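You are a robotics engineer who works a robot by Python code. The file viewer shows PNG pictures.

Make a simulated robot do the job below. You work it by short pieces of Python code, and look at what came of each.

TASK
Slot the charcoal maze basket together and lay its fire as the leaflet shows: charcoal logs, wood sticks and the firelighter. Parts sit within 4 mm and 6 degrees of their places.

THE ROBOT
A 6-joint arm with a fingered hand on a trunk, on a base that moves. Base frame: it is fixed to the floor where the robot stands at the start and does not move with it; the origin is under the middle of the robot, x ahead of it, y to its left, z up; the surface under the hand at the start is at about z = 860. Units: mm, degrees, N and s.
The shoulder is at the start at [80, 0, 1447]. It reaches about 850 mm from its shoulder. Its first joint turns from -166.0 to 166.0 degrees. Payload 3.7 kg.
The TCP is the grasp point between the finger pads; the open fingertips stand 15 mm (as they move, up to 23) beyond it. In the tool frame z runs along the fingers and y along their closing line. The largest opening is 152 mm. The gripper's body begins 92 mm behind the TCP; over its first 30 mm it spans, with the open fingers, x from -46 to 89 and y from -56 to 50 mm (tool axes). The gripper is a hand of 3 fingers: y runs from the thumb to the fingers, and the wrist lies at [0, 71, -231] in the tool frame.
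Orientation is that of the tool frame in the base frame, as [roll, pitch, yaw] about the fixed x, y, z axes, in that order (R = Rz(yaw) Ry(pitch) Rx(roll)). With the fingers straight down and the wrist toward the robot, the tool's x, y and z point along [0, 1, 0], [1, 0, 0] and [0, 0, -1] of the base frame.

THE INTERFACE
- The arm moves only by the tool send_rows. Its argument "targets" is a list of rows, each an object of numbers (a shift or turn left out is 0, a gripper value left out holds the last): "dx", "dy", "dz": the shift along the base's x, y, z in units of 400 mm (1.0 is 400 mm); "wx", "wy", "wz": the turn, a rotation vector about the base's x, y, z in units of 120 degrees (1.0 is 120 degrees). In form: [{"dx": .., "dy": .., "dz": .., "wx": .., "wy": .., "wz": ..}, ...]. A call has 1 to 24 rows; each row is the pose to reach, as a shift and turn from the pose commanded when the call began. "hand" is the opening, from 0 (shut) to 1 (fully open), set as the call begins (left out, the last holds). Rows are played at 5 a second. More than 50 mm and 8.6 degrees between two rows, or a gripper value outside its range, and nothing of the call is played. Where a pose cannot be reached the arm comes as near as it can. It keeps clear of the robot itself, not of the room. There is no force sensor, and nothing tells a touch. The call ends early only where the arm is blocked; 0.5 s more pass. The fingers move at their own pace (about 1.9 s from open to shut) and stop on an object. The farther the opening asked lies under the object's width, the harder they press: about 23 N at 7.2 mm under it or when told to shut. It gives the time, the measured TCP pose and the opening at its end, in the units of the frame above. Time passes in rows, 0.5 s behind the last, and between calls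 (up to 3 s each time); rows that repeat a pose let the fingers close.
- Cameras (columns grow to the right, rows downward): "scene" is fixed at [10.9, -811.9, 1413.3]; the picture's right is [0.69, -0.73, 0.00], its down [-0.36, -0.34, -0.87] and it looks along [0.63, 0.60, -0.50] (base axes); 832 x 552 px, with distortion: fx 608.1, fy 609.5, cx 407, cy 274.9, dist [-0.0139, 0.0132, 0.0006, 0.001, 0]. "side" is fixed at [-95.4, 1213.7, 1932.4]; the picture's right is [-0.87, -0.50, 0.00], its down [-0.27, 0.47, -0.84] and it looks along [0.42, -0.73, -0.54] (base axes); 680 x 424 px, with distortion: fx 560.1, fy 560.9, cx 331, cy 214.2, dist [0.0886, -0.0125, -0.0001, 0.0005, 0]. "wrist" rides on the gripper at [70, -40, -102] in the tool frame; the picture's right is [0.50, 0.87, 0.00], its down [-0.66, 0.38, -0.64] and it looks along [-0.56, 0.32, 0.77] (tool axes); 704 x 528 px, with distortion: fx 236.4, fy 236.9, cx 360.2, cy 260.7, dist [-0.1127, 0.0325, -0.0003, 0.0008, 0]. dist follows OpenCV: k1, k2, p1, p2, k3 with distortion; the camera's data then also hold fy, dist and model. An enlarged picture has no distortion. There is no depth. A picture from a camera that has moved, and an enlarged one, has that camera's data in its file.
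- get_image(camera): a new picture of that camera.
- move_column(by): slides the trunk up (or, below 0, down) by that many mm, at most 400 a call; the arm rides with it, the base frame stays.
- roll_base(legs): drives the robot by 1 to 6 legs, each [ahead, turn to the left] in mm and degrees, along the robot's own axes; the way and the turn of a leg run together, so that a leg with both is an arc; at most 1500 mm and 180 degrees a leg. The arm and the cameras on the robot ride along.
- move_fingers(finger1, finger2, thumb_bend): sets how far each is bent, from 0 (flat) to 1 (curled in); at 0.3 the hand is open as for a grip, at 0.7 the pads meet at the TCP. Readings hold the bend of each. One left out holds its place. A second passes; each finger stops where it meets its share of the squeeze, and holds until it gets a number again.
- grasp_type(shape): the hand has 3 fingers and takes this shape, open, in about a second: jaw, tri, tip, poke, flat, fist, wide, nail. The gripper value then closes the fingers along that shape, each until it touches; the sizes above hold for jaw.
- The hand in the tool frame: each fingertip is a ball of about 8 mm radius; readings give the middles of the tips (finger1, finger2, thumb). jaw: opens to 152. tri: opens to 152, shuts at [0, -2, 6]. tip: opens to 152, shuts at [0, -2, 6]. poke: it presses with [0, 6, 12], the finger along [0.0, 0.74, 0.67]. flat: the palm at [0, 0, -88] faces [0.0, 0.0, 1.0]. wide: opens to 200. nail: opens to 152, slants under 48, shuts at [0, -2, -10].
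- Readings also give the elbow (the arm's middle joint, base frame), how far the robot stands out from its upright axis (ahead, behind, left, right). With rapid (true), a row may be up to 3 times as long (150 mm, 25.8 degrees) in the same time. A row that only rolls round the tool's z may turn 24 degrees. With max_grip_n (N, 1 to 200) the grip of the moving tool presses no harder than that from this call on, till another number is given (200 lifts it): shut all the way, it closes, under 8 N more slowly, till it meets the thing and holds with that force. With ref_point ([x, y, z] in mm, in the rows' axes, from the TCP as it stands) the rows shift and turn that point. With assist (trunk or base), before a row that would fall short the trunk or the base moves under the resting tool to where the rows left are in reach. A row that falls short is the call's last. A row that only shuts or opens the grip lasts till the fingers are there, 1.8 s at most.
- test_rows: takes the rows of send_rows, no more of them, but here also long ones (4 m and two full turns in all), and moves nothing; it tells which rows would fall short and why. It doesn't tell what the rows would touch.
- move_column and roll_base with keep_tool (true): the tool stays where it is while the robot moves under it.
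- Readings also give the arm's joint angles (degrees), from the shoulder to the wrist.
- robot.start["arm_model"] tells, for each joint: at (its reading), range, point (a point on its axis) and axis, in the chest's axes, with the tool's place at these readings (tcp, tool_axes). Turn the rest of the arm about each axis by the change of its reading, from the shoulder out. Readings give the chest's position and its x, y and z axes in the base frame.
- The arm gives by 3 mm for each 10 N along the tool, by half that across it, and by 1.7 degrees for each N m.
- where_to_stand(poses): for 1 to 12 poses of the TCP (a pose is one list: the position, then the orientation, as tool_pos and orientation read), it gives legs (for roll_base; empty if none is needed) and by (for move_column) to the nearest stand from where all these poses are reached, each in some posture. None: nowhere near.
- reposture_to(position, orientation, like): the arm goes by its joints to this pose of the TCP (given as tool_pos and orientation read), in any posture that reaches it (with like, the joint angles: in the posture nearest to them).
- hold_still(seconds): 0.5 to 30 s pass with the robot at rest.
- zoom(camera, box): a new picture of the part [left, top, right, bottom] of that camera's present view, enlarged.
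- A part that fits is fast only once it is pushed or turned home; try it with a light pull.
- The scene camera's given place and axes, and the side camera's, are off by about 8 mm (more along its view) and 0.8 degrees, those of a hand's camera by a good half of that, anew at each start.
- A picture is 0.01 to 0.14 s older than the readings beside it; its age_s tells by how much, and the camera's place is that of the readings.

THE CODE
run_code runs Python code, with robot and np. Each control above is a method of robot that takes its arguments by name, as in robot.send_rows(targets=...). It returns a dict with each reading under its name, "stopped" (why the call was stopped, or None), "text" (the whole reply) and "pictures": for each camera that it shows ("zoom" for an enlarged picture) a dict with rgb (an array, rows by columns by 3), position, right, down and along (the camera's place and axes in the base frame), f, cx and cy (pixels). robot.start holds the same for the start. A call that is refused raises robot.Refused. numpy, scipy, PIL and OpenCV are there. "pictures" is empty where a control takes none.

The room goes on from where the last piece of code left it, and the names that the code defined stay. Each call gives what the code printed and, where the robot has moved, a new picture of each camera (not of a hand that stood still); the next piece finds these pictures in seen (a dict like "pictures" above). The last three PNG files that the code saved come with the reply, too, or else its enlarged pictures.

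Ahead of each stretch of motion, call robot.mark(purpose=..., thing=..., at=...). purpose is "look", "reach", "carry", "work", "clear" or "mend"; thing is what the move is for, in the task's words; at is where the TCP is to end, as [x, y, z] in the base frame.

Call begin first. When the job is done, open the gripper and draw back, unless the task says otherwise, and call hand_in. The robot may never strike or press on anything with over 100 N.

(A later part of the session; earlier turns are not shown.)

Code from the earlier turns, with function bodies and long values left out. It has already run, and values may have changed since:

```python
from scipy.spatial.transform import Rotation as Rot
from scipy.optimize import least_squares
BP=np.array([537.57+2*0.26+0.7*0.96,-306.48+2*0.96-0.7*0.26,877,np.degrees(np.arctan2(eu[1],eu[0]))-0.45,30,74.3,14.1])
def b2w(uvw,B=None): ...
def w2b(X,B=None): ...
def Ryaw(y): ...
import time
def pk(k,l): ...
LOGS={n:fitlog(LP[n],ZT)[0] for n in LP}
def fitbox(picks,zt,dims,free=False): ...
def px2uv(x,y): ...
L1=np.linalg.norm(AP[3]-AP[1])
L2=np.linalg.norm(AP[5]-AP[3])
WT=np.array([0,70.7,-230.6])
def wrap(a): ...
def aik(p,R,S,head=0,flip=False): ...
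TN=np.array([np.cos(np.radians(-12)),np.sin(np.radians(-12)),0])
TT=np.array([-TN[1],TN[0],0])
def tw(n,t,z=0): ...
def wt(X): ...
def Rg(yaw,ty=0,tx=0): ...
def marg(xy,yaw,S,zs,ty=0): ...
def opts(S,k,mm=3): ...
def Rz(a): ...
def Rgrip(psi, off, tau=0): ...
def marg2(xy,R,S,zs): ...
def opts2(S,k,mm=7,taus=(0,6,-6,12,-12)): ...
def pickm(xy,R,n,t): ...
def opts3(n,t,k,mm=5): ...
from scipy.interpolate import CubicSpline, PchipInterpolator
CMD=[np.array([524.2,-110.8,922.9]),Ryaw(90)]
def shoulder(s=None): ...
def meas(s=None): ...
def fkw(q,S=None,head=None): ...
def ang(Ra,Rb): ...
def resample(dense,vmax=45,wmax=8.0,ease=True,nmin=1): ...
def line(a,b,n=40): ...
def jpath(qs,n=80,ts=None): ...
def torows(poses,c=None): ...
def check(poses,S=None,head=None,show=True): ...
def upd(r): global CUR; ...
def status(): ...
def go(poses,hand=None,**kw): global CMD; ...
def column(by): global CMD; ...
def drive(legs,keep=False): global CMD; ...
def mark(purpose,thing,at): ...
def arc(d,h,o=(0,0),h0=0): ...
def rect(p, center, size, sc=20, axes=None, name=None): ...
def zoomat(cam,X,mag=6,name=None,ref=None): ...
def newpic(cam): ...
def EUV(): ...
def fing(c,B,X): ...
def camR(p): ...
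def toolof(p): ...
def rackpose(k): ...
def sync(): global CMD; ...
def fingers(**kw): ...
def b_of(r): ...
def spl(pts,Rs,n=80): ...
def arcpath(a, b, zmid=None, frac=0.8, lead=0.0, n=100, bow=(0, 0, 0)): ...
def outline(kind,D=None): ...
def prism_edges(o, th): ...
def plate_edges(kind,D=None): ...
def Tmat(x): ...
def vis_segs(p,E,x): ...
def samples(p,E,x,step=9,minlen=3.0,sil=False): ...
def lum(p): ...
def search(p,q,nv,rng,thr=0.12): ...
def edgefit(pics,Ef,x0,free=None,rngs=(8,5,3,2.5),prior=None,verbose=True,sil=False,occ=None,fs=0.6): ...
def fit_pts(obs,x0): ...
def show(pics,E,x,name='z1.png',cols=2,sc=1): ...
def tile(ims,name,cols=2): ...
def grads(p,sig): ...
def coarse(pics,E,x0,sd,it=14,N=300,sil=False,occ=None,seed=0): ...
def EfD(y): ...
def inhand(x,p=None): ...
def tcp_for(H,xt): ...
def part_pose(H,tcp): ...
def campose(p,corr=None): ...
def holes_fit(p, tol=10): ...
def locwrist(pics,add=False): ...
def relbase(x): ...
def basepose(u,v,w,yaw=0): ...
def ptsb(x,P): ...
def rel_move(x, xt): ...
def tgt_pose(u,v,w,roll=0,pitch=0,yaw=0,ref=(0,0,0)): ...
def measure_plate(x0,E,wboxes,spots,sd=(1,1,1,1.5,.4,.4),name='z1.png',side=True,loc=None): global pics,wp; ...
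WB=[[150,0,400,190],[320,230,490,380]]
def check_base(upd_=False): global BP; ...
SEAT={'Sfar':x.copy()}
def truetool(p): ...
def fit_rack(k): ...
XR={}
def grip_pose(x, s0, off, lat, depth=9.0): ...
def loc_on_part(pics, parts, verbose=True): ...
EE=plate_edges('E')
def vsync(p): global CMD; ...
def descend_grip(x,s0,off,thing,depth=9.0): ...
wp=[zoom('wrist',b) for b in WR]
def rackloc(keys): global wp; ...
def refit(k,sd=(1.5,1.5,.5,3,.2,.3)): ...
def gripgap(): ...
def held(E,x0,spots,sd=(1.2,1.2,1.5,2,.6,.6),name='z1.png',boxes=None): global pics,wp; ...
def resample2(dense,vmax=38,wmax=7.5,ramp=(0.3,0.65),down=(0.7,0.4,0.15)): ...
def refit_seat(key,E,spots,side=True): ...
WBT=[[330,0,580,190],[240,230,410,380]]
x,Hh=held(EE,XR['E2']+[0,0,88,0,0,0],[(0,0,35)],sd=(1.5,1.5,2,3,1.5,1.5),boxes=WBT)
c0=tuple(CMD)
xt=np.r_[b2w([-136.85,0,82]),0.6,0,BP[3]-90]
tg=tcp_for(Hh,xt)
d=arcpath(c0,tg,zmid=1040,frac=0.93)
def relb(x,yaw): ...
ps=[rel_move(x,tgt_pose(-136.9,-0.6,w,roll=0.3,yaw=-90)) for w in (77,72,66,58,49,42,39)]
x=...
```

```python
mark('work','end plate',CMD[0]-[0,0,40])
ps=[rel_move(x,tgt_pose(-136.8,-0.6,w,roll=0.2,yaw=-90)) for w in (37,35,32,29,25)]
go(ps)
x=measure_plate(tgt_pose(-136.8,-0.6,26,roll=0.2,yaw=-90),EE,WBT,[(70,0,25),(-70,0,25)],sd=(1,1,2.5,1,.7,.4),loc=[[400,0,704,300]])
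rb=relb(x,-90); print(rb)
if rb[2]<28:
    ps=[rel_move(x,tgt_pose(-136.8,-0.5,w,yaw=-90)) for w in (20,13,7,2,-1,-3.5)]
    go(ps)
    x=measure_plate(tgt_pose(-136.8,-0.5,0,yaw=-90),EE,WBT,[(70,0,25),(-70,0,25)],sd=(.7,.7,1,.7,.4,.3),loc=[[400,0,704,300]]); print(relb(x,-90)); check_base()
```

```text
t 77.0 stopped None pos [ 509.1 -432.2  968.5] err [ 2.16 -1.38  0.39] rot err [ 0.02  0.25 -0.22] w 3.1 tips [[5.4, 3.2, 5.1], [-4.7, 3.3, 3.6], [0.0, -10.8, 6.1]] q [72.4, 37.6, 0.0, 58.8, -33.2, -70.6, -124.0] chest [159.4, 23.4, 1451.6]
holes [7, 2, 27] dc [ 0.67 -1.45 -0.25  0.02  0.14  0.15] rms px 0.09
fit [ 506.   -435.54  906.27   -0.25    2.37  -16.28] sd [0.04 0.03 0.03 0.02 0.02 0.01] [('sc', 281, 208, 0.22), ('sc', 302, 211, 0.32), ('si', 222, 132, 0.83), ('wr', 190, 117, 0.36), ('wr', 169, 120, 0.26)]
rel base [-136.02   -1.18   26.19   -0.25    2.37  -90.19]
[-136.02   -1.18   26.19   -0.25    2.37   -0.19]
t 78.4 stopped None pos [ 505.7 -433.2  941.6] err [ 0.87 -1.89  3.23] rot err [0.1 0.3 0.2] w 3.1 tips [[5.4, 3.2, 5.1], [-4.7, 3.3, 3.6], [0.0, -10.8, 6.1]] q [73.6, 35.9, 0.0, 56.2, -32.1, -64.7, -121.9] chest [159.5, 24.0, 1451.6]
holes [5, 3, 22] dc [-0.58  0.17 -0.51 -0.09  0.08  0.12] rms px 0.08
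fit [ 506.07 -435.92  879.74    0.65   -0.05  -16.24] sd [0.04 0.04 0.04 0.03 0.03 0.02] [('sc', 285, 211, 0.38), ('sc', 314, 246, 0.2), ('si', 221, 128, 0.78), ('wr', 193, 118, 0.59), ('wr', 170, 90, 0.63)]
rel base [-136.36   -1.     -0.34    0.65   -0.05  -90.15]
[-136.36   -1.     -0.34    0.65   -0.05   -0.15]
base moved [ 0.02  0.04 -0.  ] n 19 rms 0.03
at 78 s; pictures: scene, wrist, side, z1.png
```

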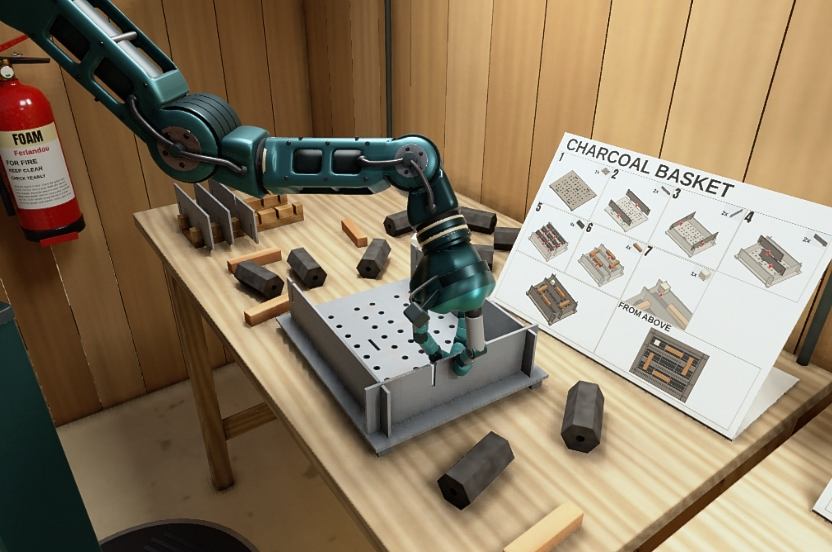

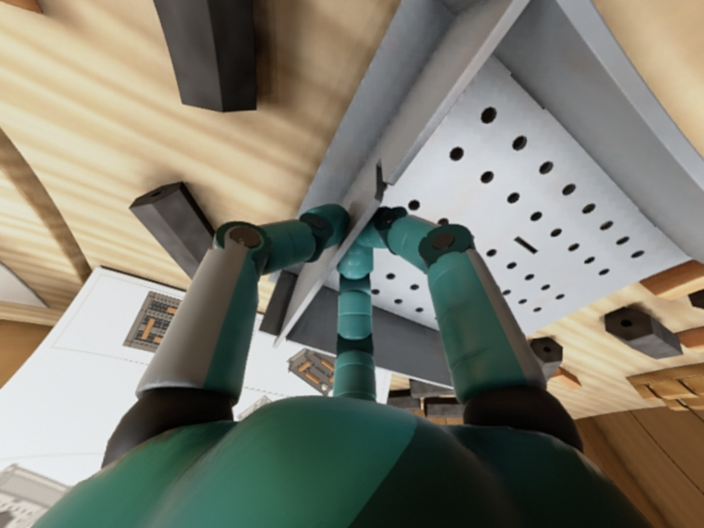

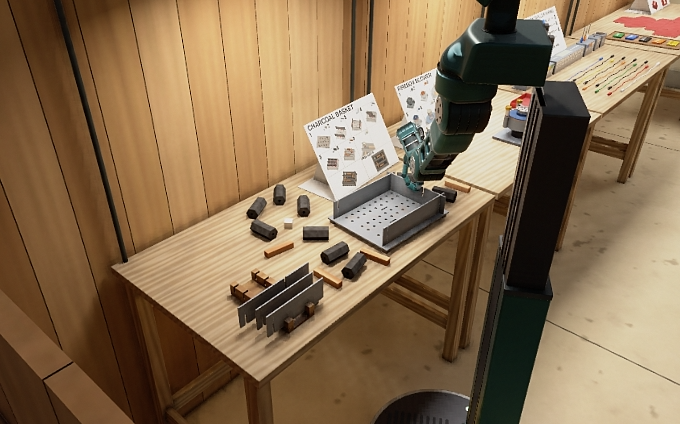

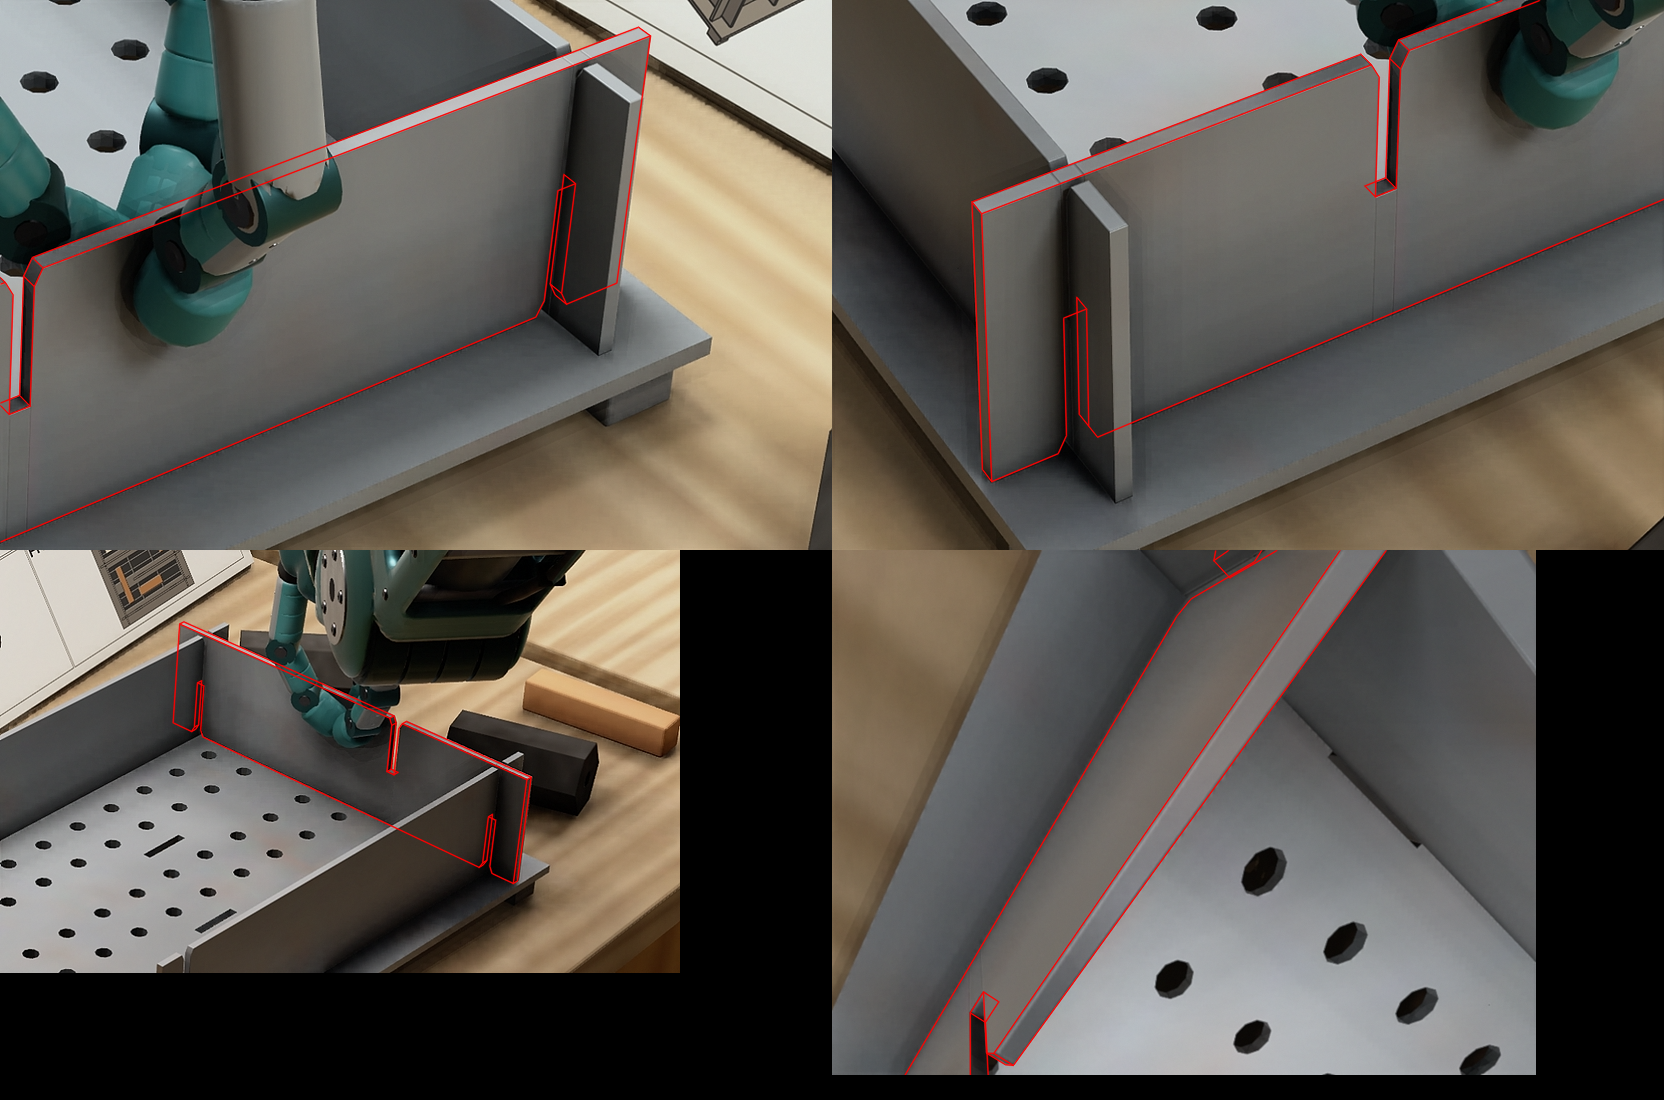

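```python
SEAT['Em']=x.copy()
def yaw_of(R):
    # yaw of the tool after removing the tilt (shortest rotation of z onto -Z)
    z=R[:,2]; ax=np.cross(z,[0,0,-1.]); s=np.linalg.norm(ax); rv=ax/s*np.arctan2(s,-z[2]) if s>1e-9 else np.zeros(3)
    R0=Rot.from_rotvec(rv).as_matrix()@R; return np.degrees(np.arctan2(R0[1,0],R0[0,0])),-np.degrees(rv[:2])
def Rty(yaw,tl): return Rot.from_rotvec([tl[0],tl[1],0],degrees=True).as_matrix()@Ryaw(yaw)
def margs(p,R,S,hd):
    q,_=aik(p,R,S,hd); W=np.asarray(p)+R@WT
    return np.array([q[5]+115,172-abs(q[6]),(L1+L2-np.linalg.norm(W-S))/2.0,147-q[3],164-abs(q[0]),q[1]+30]),q
from scipy.sparse import lil_matrix
def plan(a,b,dyaw=None,zmin=None,N=26,S=None,mm=3.5,wt_=1.0,verbose=True):
    hd=shoulder()[1]; S=shoulder()[0] if S is None else S
    ya,ta=yaw_of(a[1]); yb,tb=yaw_of(b[1])
    if dyaw is None:
        az=lambda p:np.degrees(np.arctan2(p[1]-S[1],p[0]-S[0]))
        ra=(ya-az(a[0]+a[1]@WT)+90)%360-90; rb=(yb-az(b[0]+b[1]@WT)+90)%360-90
        dyaw=rb-ra+wrap(az(b[0]+b[1]@WT)-az(a[0]+a[1]@WT))
    dyaw=wrap(yb-ya-dyaw)+dyaw
    t=np.linspace(0,1,N+1); A=np.r_[a[0],ta,ya]; B=np.r_[b[0],tb,ya+dyaw]
    X0=A+t[:,None]*(B-A)
    # polar start guess
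    ra_,rb_=np.hypot(*(a[0]-S)[:2]),np.hypot(*(b[0]-S)[:2]); aa=np.arctan2(*(a[0]-S)[1::-1]); ab=aa+np.radians(wrap(np.degrees(np.arctan2(*(b[0]-S)[1::-1])-aa)))
    X0[:,0]=S[0]+(ra_+t*(rb_-ra_))*np.cos(aa+t*(ab-aa)); X0[:,1]=S[1]+(ra_+t*(rb_-ra_))*np.sin(aa+t*(ab-aa))
    sc=np.array([1/45,1/45,1/45,1/8,1/8,1/8.])
    def full(v): return np.r_[A[None],v.reshape(-1,6),B[None]]
    def res(v):
        X=full(v); r=[]
        for i in range(1,N):
            m,q=margs(X[i,:3],Rty(X[i,5],X[i,3:5]),S,hd); zm=zmin(X[i],t[i]) if zmin else 0
            r.append(np.r_[np.maximum(0,mm-m)*1.5,max(0,zm-X[i,2])*0.6,X[i,3:5]*0.035*wt_,(X[i+1]-2*X[i]+X[i-1])*sc*6,(X[i+1]-X[i-1])*sc*0.5])
        return np.concatenate(r)
    nr=21; sp=lil_matrix((nr*(N-1),6*(N-1)))
    for i in range(N-1): sp[nr*i:nr*i+nr,max(0,6*(i-1)):min(6*(N-1),6*(i+2))]=1
    s=least_squares(res,X0[1:-1].ravel(),jac_sparsity=sp,x_scale=np.tile(1/sc,N-1),max_nfev=120,tr_solver='lsmr',ftol=1e-5)
    X=full(s.x); f=CubicSpline(t,X,axis=0); D=[(v[:3],Rty(v[5],v[3:5])) for v in f(np.linspace(0,1,6*N))]
    if verbose: print('plan dyaw %.0f max tilt %.1f min margin %.1f len %.0f'%(dyaw,np.linalg.norm(X[:,3:5],axis=1).max(),min(margs(p,R,S,hd)[0].min() for p,R in D),np.linalg.norm(np.diff(X[:,:3],axis=0),axis=1).sum()))
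    return D
refit('E1'); S_,hd=shoulder()
g=grip_pose(XR['E1'],0.4,120,3.3,13); R_,t_=Tmat(XR['E1']); H1=(g[1].T@R_,(t_-g[0])@g[1])
tg=tcp_for(H1,np.r_[b2w([137,0,82]),0,0,BP[3]+90])
for sz in (1451,1478):
    S2_=S_*[1,1,0]+[0,0,sz]; print(sz,[round(aik(g[0]+[0,0,z],g[1],S2_,hd)[1],1) for z in (0,20,40,60,85)],aik(*tg,S2_,hd))
t0=time.time()
def zm(X,t):
    n_,tt=wt(X[:3]); return 1022 if (n_<270 and tt>130) or tt<110 else 1000
D=plan((g[0]+[0,0,55]+10*TN,g[1]),tg,zmin=lambda X,t:min(1020,995+200*t),S=S2_); ps=resample2(D,wmax=8); print(time.time()-t0,len(ps)); check(ps[::2],S2_,hd)
```

```text
fit [628.19 264.7  876.3   -0.01  -0.18  77.71] sd [0.07 0.08 0.07 0.08 0.05 0.03] [('sc', 275, 177, 0.26), ('si', 195, 139, 0.22), ('si', 245, 171, 0.16)]
1451 [np.float64(7.8), np.float64(4.5), np.float64(1.4), np.float64(-1.5), np.float64(-4.9)] (array([ 58.44,  16.52,   0.  , 108.56,  31.78, -97.45, 137.92]), np.float64(17.54989919819171))
1478 [np.float64(12.7), np.float64(9.0), np.float64(5.6), np.float64(2.5), np.float64(-1.2)] (array([ 58.44,  14.63,   0.  , 104.98,  31.52, -92.8 , 135.04]), np.float64(22.202030922753693))
plan dyaw -274 max tilt 14.8 min margin 3.4 len 585
4.171067237854004 38
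[649. 259. 996.] yaw -165 tilt 0 [ -17.   33.   67.  -40. -111.  -81.] 4.3
[ 688.  243. 1007.] yaw -177 tilt 3 [ -13.   40.   57.  -39. -111.  -71.] 3.5
[ 725.  222. 1018.] yaw 167 tilt 6 [  -8.   48.   45.  -34. -112.  -56.] 3.5
[ 750.  199. 1024.] yaw 152 tilt 9 [  -4.   53.   36.  -28. -111.  -42.] 3.9
[ 765.  175. 1025.] yaw 136 tilt 11 [   0.   55.   32.  -21. -111.  -30.] 3.6
[ 775.  150. 1023.] yaw 120 tilt 13 [   5.   55.   31.  -13. -111.  -18.] 3.3
[ 780.  126. 1021.] yaw 105 tilt 15 [   9.   55.   31.   -5. -112.   -6.] 3.3
[ 783.  101. 1020.] yaw 90 tilt 15 [  14.   55.   31.    4. -112.    5.] 3.3
[ 782.   77. 1020.] yaw 75 tilt 14 [  18.   55.   31.   13. -111.   16.] 3.3
[ 778.   52. 1020.] yaw 59 tilt 12 [  22.   54.   33.   21. -111.   28.] 3.8
[ 770.   27. 1020.] yaw 43 tilt 10 [  26.   51.   38.   28. -111.   41.] 3.5
[ 757.    2. 1020.] yaw 28 tilt 8 [  31.   47.   47.   35. -111.   56.] 3.6
[ 739.  -24. 1020.] yaw 12 tilt 6 [  35.   41.   58.   40. -110.   70.] 4.6
[ 716.  -49. 1021.] yaw -4 tilt 4 [  39.   36.   68.   43. -108.   84.] 6.9
[ 690.  -75. 1022.] yaw -19 tilt 3 [  43.   30.   78.   43. -105.   97.] 9.9
[ 662. -101. 1023.] yaw -35 tilt 2 [  47.   25.   87.   42. -102.  108.] 13.3
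[ 633. -128. 1023.] yaw -51 tilt 1 [ 52.  21.  95.  39. -98. 119.] 16.8
[ 603. -154. 1024.] yaw -66 tilt 1 [ 56.  17. 102.  35. -95. 129.] 20.2
[ 586. -168. 1025.] yaw -75 tilt 0 [ 58.  15. 105.  32. -93. 134.] 22.0
at 78 s; pictures: 311_zoom.png, 312_zoom.png, 313_zoom.png
```

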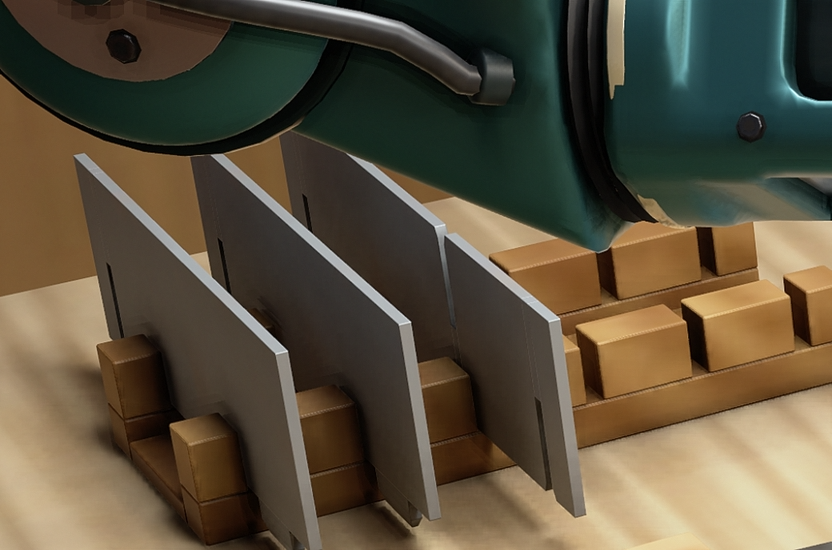

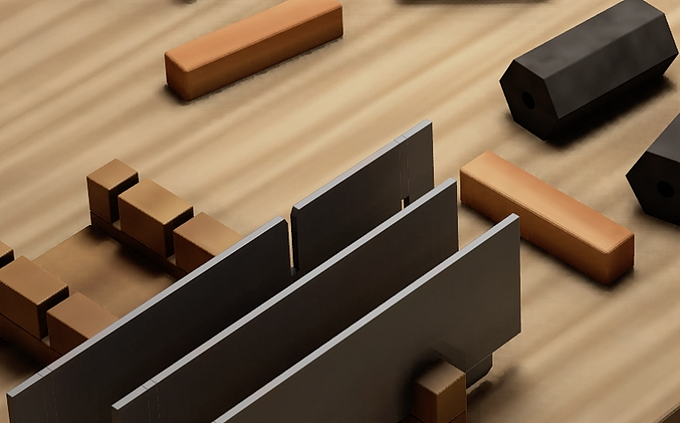

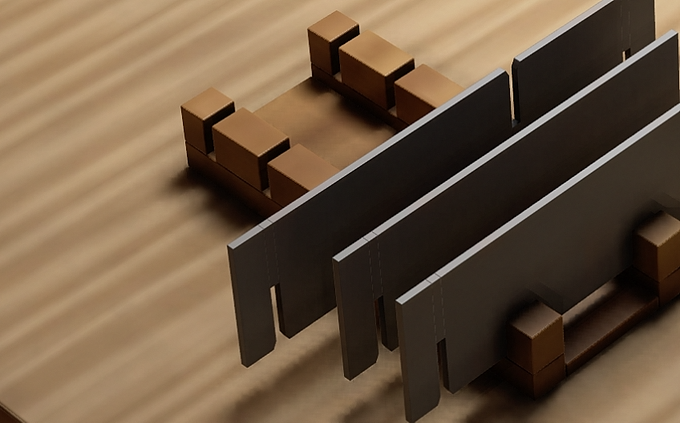

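```python
vsync(wp[0]); c0=tuple(CMD)
mark('clear','end plate',c0[0]+[0,0,31])
go([(c0[0]+[0,0,z],c0[1]) for z in (3,4)],hand=20/152)
column(27)
gp=grip_pose(XR['E1'],0.4,120,4.0,12); hov=(gp[0]+[0,0,34],gp[1])
mark('reach','second end plate',gp[0])
D=plan(tuple(CMD),hov,zmin=lambda X,t:992 if 0.08<t<0.9 else 975,N=16); ps=resample2(D,vmax=48,wmax=8,ramp=(0.6,),down=(0.6,0.25)); print(len(ps),check(ps,show=False),[round(p[0][2]) for p in ps])
go(ps,hand=16/152)
WR=[[200,0,480,210],[440,60,680,260],[370,230,490,340]]
t=rackloc(['E1','D2','D1']); vsync(wp[0]); show(wp,EE,XR['E1'])
```

```text
t 79.9 stopped None pos [ 504.3 -431.6  944. ] err [-1.41  0.13 -1.9 ] rot err [0.02 0.01 0.05] w 20.4 tips [[15.3, 9.1, 6.2], [-16.1, 8.6, 6.2], [0.2, -17.8, 5.6]] q [73.7, 36.0, 0.0, 56.4, -32.0, -65.0, -122.2] chest [158.4, 24.7, 1451.4]
t 80.9 stopped None pos [ 505.3 -431.7  970.1] err [-0.41  0.03 -2.8 ] rot err [0.02 0.01 0.05] w 20.3 tips [[15.3, 9.1, 6.2], [-16.1, 8.6, 6.2], [0.2, -17.8, 5.6]] q [73.6, 36.1, 0.0, 56.5, -31.9, -65.2, -122.3] chest [158.3, 23.8, 1478.0]
plan dyaw 33 max tilt 3.4 min margin 3.4 len 714
17 3.4385890195641053 [979, 989, 997, 1003, 1008, 1011, 1013, 1014, 1013, 1011, 1008, 1003, 998, 990, 982, 977, 974]
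t 85.5 stopped None pos [631.  262.9 974.7] err [-1.13 -1.17  0.4 ] rot err [ 0.03  0.22 -0.21] w 15.7 tips [[14.5, 8.4, 5.5], [-13.7, 7.8, 6.1], [0.1, -16.1, 6.3]] q [-18.6, 30.9, 0.0, 67.3, -39.7, -108.8, -80.4] chest [158.0, 24.2, 1478.0]
dc [ 1.97 -0.33 -0.19 -0.06  0.03  0.06] true-CMD [-1.7   1.23  1.11]
at 85 s; pictures: scene, wrist, side, z1.png
```

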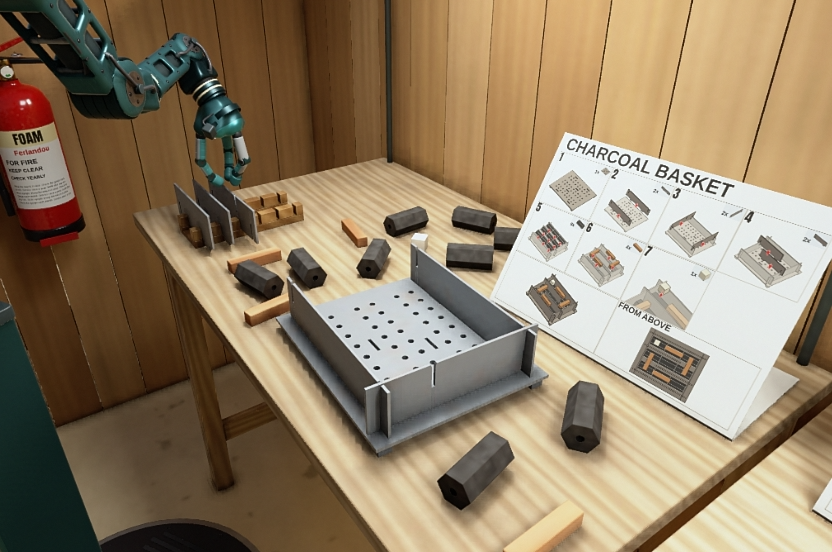

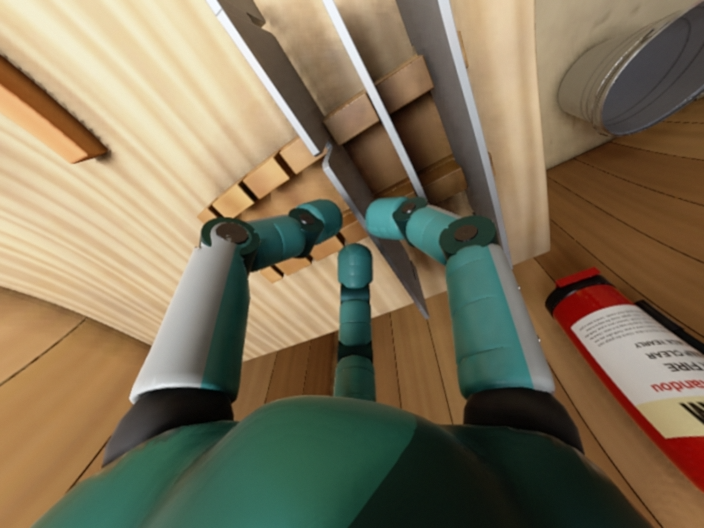

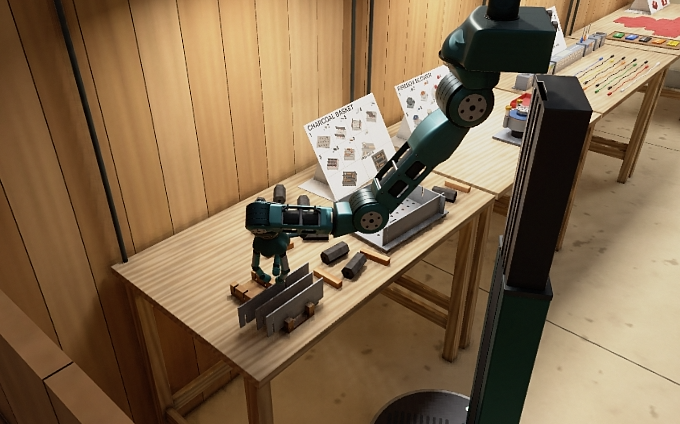

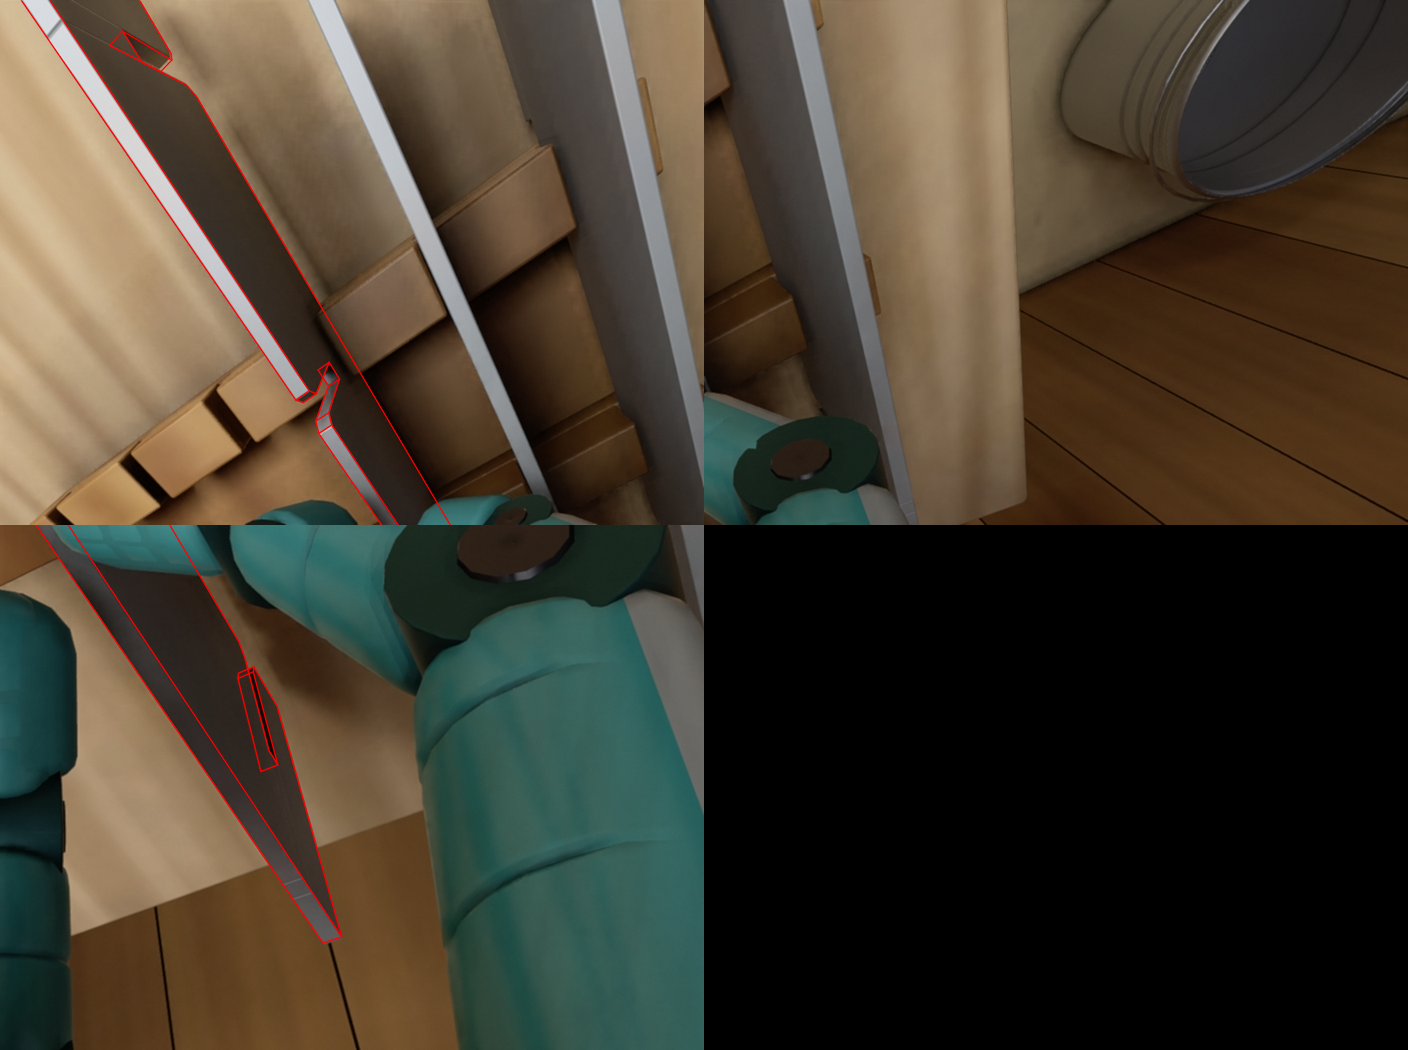

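```python
g=grip_pose(XR['E1'],0.4,120,4.6,12.5)
go([(g[0]+[0,0,z],g[1]) for z in (24,12,4,0)])
t=rackloc(['E1','D2','D1']); R_,t_=Tmat(XR['E1']); print('TCP in plate frame',(t[0]-t_)@R_); vsync(wp[0])
c0=(g[0]*[1,1,0]+[0,0,min(g[0][2],CMD[0][2])],g[1]); go([c0]*5,hand=0)
mark('carry','second end plate',c0[0]+[0,0,52])
go([(c0[0]+[0,0,z]+n_*TN,c0[1]) for z,n_ in ((3,0),(9,0),(20,0),(32,1),(44,6),(52,12))])
x,Hh=held(EE,XR['E1']+np.r_[12*TN+[0,0,52],0,0,0],[(0,0,35)],sd=(1.5,1.5,2,3,1.5,1.5),boxes=WB)
```

```text
t 86.7 stopped None pos [633.7 264.1 936.7] err [ 0.98  0.16 -3.1 ] rot err [ 0.06 -0.19  0.09] w 15.7 tips [[14.5, 8.4, 5.5], [-13.7, 7.8, 6.1], [0.1, -16.1, 6.3]] q [-18.4, 31.3, 0.0, 58.3, -38.4, -101.4, -74.9] chest [158.2, 24.3, 1478.0]
dc [ 1.11 -0.92  0.24 -0.18  0.13  0.14] true-CMD [ 1.21 -0.   -2.99]
TCP in plate frame [ 0.67 -5.79 60.51]
t 88.5 stopped None pos [632.1 261.3 935.3] err [-0.62 -2.64 -1.51] rot err [-0.35  0.1   0.19] w 1.5 tips [[10.6, 5.9, 5.4], [-6.0, 3.0, 4.6], [0.1, -5.8, 5.1]] q [-18.4, 31.5, 0.0, 57.9, -38.5, -101.6, -75.1] chest [159.3, 24.1, 1476.8]
t 90.8 stopped None pos [642.7 260.2 989.5] err [-1.76 -1.25  0.69] rot err [-0.32  0.    0.19] w 1.4 tips [[10.6, 5.9, 5.4], [-6.0, 3.0, 4.6], [0.1, -5.8, 5.1]] q [-17.6, 32.4, 0.0, 68.0, -40.6, -109.5, -83.0] chest [159.8, 24.2, 1476.9]
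fit [639.92 262.61 930.18  -1.7   -0.03  77.47] sd [0.07 0.11 0.11 0.08 0.07 0.02] [('sc', 272, 206, 0.31), ('si', 234, 193, 0.57)]
fit [639.92 262.61 930.19  -1.71  -0.03  77.47] sd [0.03 0.06 0.08 0.03 0.04 0.01] [('sc', 272, 207, 0.29), ('si', 234, 194, 0.56), ('wr', 199, 174, 0.12), ('wr', 181, 155, 0.22)]
TCP in part [-0.24 -5.44 59.49] true-CMD [-1.03  0.1   1.01] pose [639.92 262.61 930.19  -1.71  -0.03  77.47]
at 91 s; pictures: scene, wrist, side, z1.png
```

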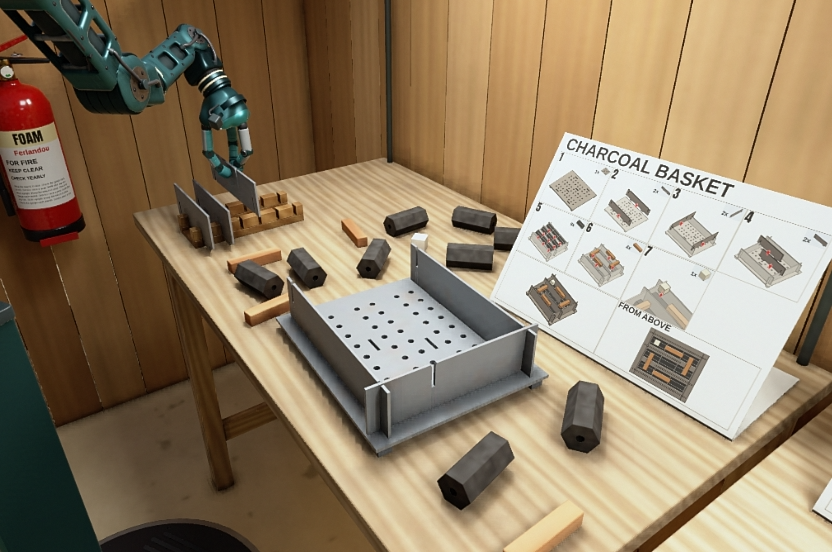

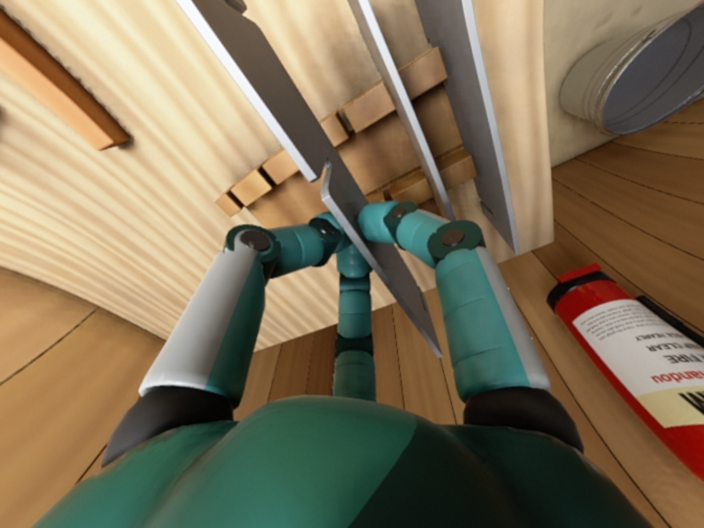

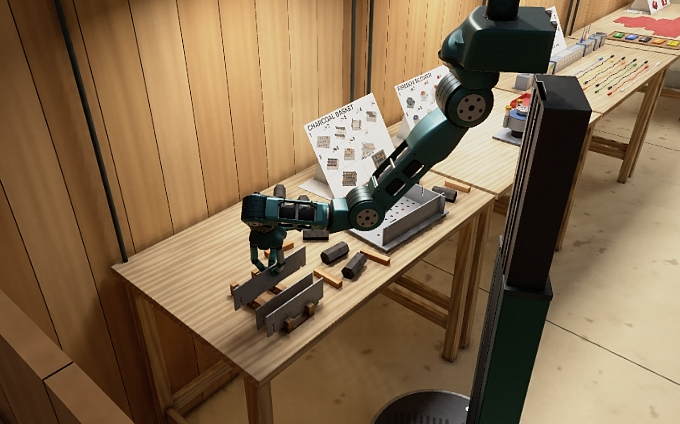

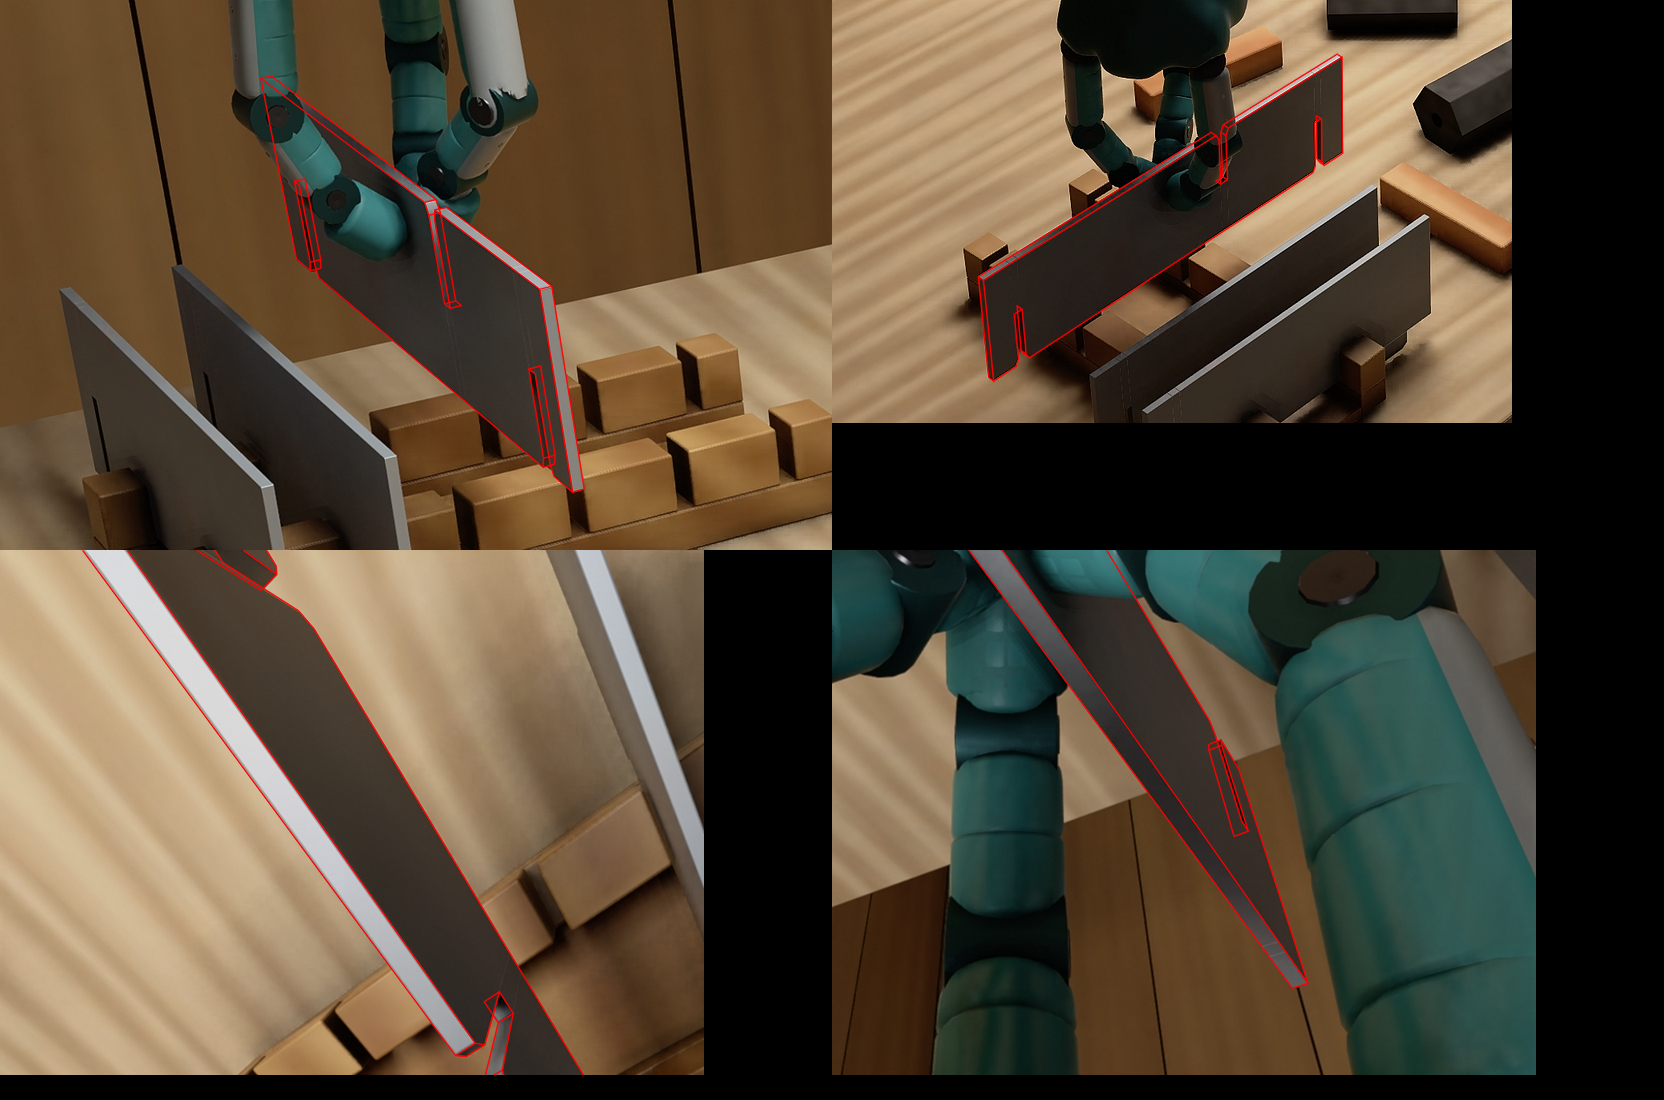

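```python
vsync(wp[0]); c0=tuple(CMD)
def obst_pts():
    O=[]
    def addplate(x,s0,s1):
        R,t=Tmat(x); O.extend([R@[s,0,z]+t for s in np.arange(s0,s1+1,6) for z in (70,55,40)])
    for k in RACKLEFT: addplate(XR[k],-55,157)
    for k,xx in SEAT.items(): addplate(xx,*{'S':(-157,157),'E':(-131,131),'D':(-55,157)}[k[0]])
    for n,l in LOGS.items(): O.extend([[l[0]+dx,l[1]+dy,901] for dx in range(-45,46,15) for dy in range(-45,46,15)])
    O.extend([tw(n,t,897) for n in range(50,330,10) for t in range(335,450,10)])
    return np.array(O)
RACKLEFT=['D1','D2']
def clearance(ps,H,s0,s1,tab=0):
    O=obst_pts(); out=[]
    for p in ps:
        R,t=Tmat(part_pose(H,p)); Q=(O-t)@R
        d=np.sqrt(np.maximum(0,np.maximum(s0-Q[:,0],Q[:,0]-s1))**2+np.maximum(0,abs(Q[:,1])-2)**2+np.maximum(0,np.maximum(-tab-Q[:,2],Q[:,2]-70))**2); out.append(int(d.min()))
    return out
tg=tcp_for(Hh,np.r_[b2w([137,0,96]),-1,0,BP[3]+90])
D=plan(c0,tg,zmin=lambda X,t:min(1012,990+150*t) if t<0.6 else 1035); ps=resample2(D,wmax=8); print(len(ps),clearance(ps,Hh,-131,131)); print([round(p[0][2]) for p in ps])
print(robot.test_rows(targets=torows(ps[:19]))['text'])
```

```text
plan dyaw -274 max tilt 14.4 min margin 3.4 len 582
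38 [34, 36, 40, 43, 47, 49, 51, 52, 52, 52, 49, 44, 39, 37, 38, 42, 48, 54, 61, 68, 73, 76, 76, 72, 56, 44, 50, 67, 76, 77, 77, 62, 44, 31, 26, 26, 25, 25]
[991, 994, 999, 1003, 1007, 1011, 1013, 1014, 1015, 1015, 1015, 1014, 1014, 1015, 1016, 1018, 1020, 1023, 1025, 1028, 1031, 1033, 1035, 1037, 1038, 1039, 1039, 1040, 1040, 1039, 1039, 1039, 1038, 1037, 1037, 1036, 1036, 1036]
every row is in reach
fingertips at the last pose, as now bent (base frame): [[794.0, 63.0, 1021.0], [783.0, 51.0, 1020.0], [779.0, 61.0, 1019.0]]
at 91 s; pictures: scene, wrist, side
```

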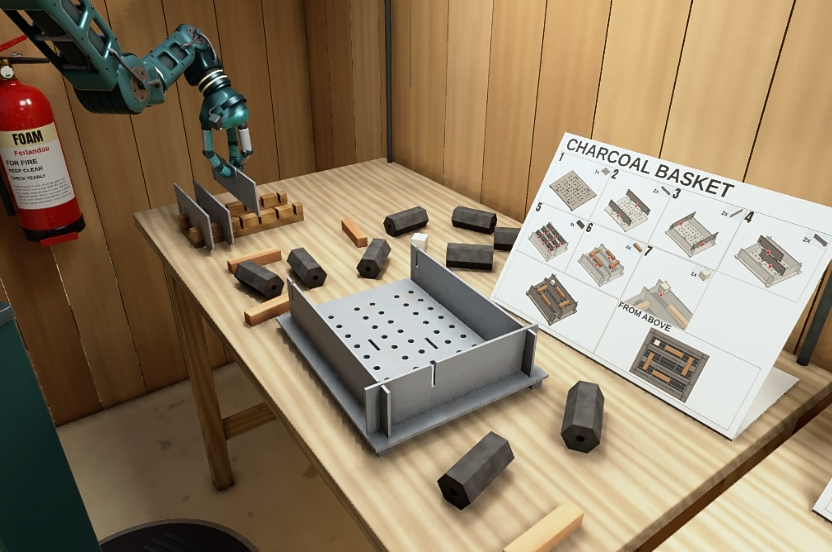

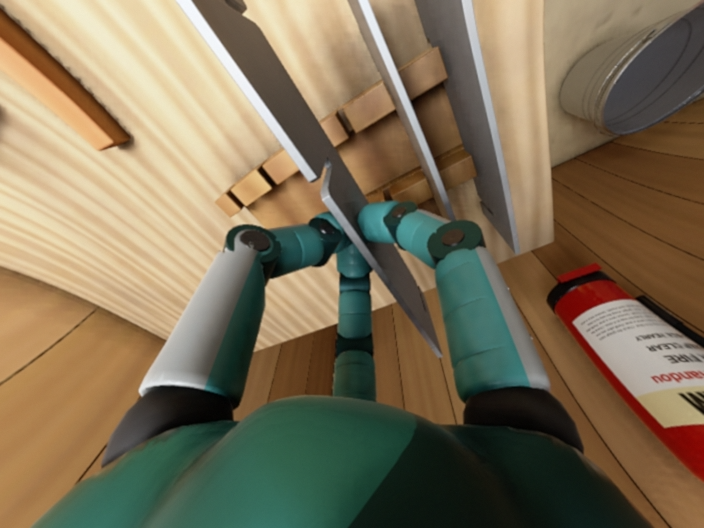

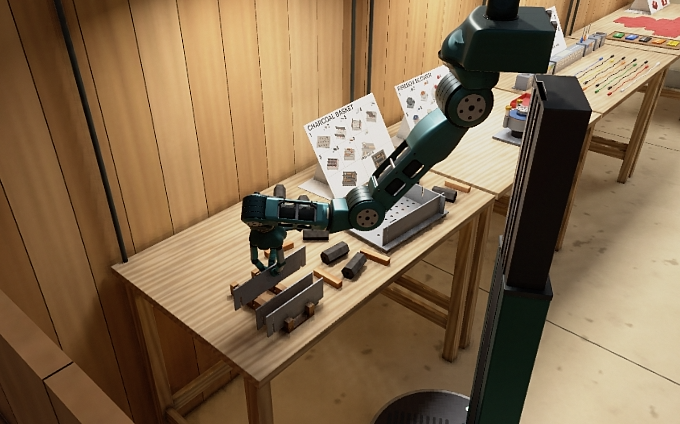

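```python
k=int(len(D)*0.60); pa=resample2(D[:k+1],wmax=8.2,ramp=(0.35,0.7),down=(0.7,0.35)); print(len(pa))
mark('carry','second end plate',tg[0]-[0,0,96])
go(pa)
x,H2=held(EE,part_pose(Hh,meas()),[(0,0,35)],sd=(2,2,2,4,4,2),boxes=WB)
print(Rot.from_matrix(Hh[0].T@H2[0]).as_rotvec(degrees=True))
```

```text
23
t 95.8 stopped None pos [ 773.8   15.6 1035. ] err [ 1.55 -2.21  1.16] rot err [ 0.04 -0.13  0.05] w 1.2 tips [[10.6, 5.9, 5.4], [-6.0, 3.0, 4.6], [0.1, -5.8, 5.1]] q [28.5, 51.6, 0.0, 40.4, 32.9, -111.1, 51.0] chest [159.6, 25.2, 1477.6]
fit [782.95  17.41 974.7    5.47   1.58 -87.72] sd [0.09 0.09 0.06 0.09 0.03 0.03] [('sc', 350, 284, 0.2), ('si', 194, 144, 0.54)]
fit [782.94  17.4  974.71   5.47   1.58 -87.72] sd [0.03 0.04 0.03 0.03 0.02 0.01] [('sc', 350, 284, 0.2), ('si', 194, 145, 0.55), ('wr', 199, 164, 0.25), ('wr', 177, 149, 0.17)]
TCP in part [-0.44 -5.58 59.79] true-CMD [-0.51 -2.04 -0.15] pose [782.94  17.4  974.71   5.47   1.58 -87.72]
[-0.99  0.58 -0.43]
at 96 s; pictures: scene, wrist, side, z1.png
```

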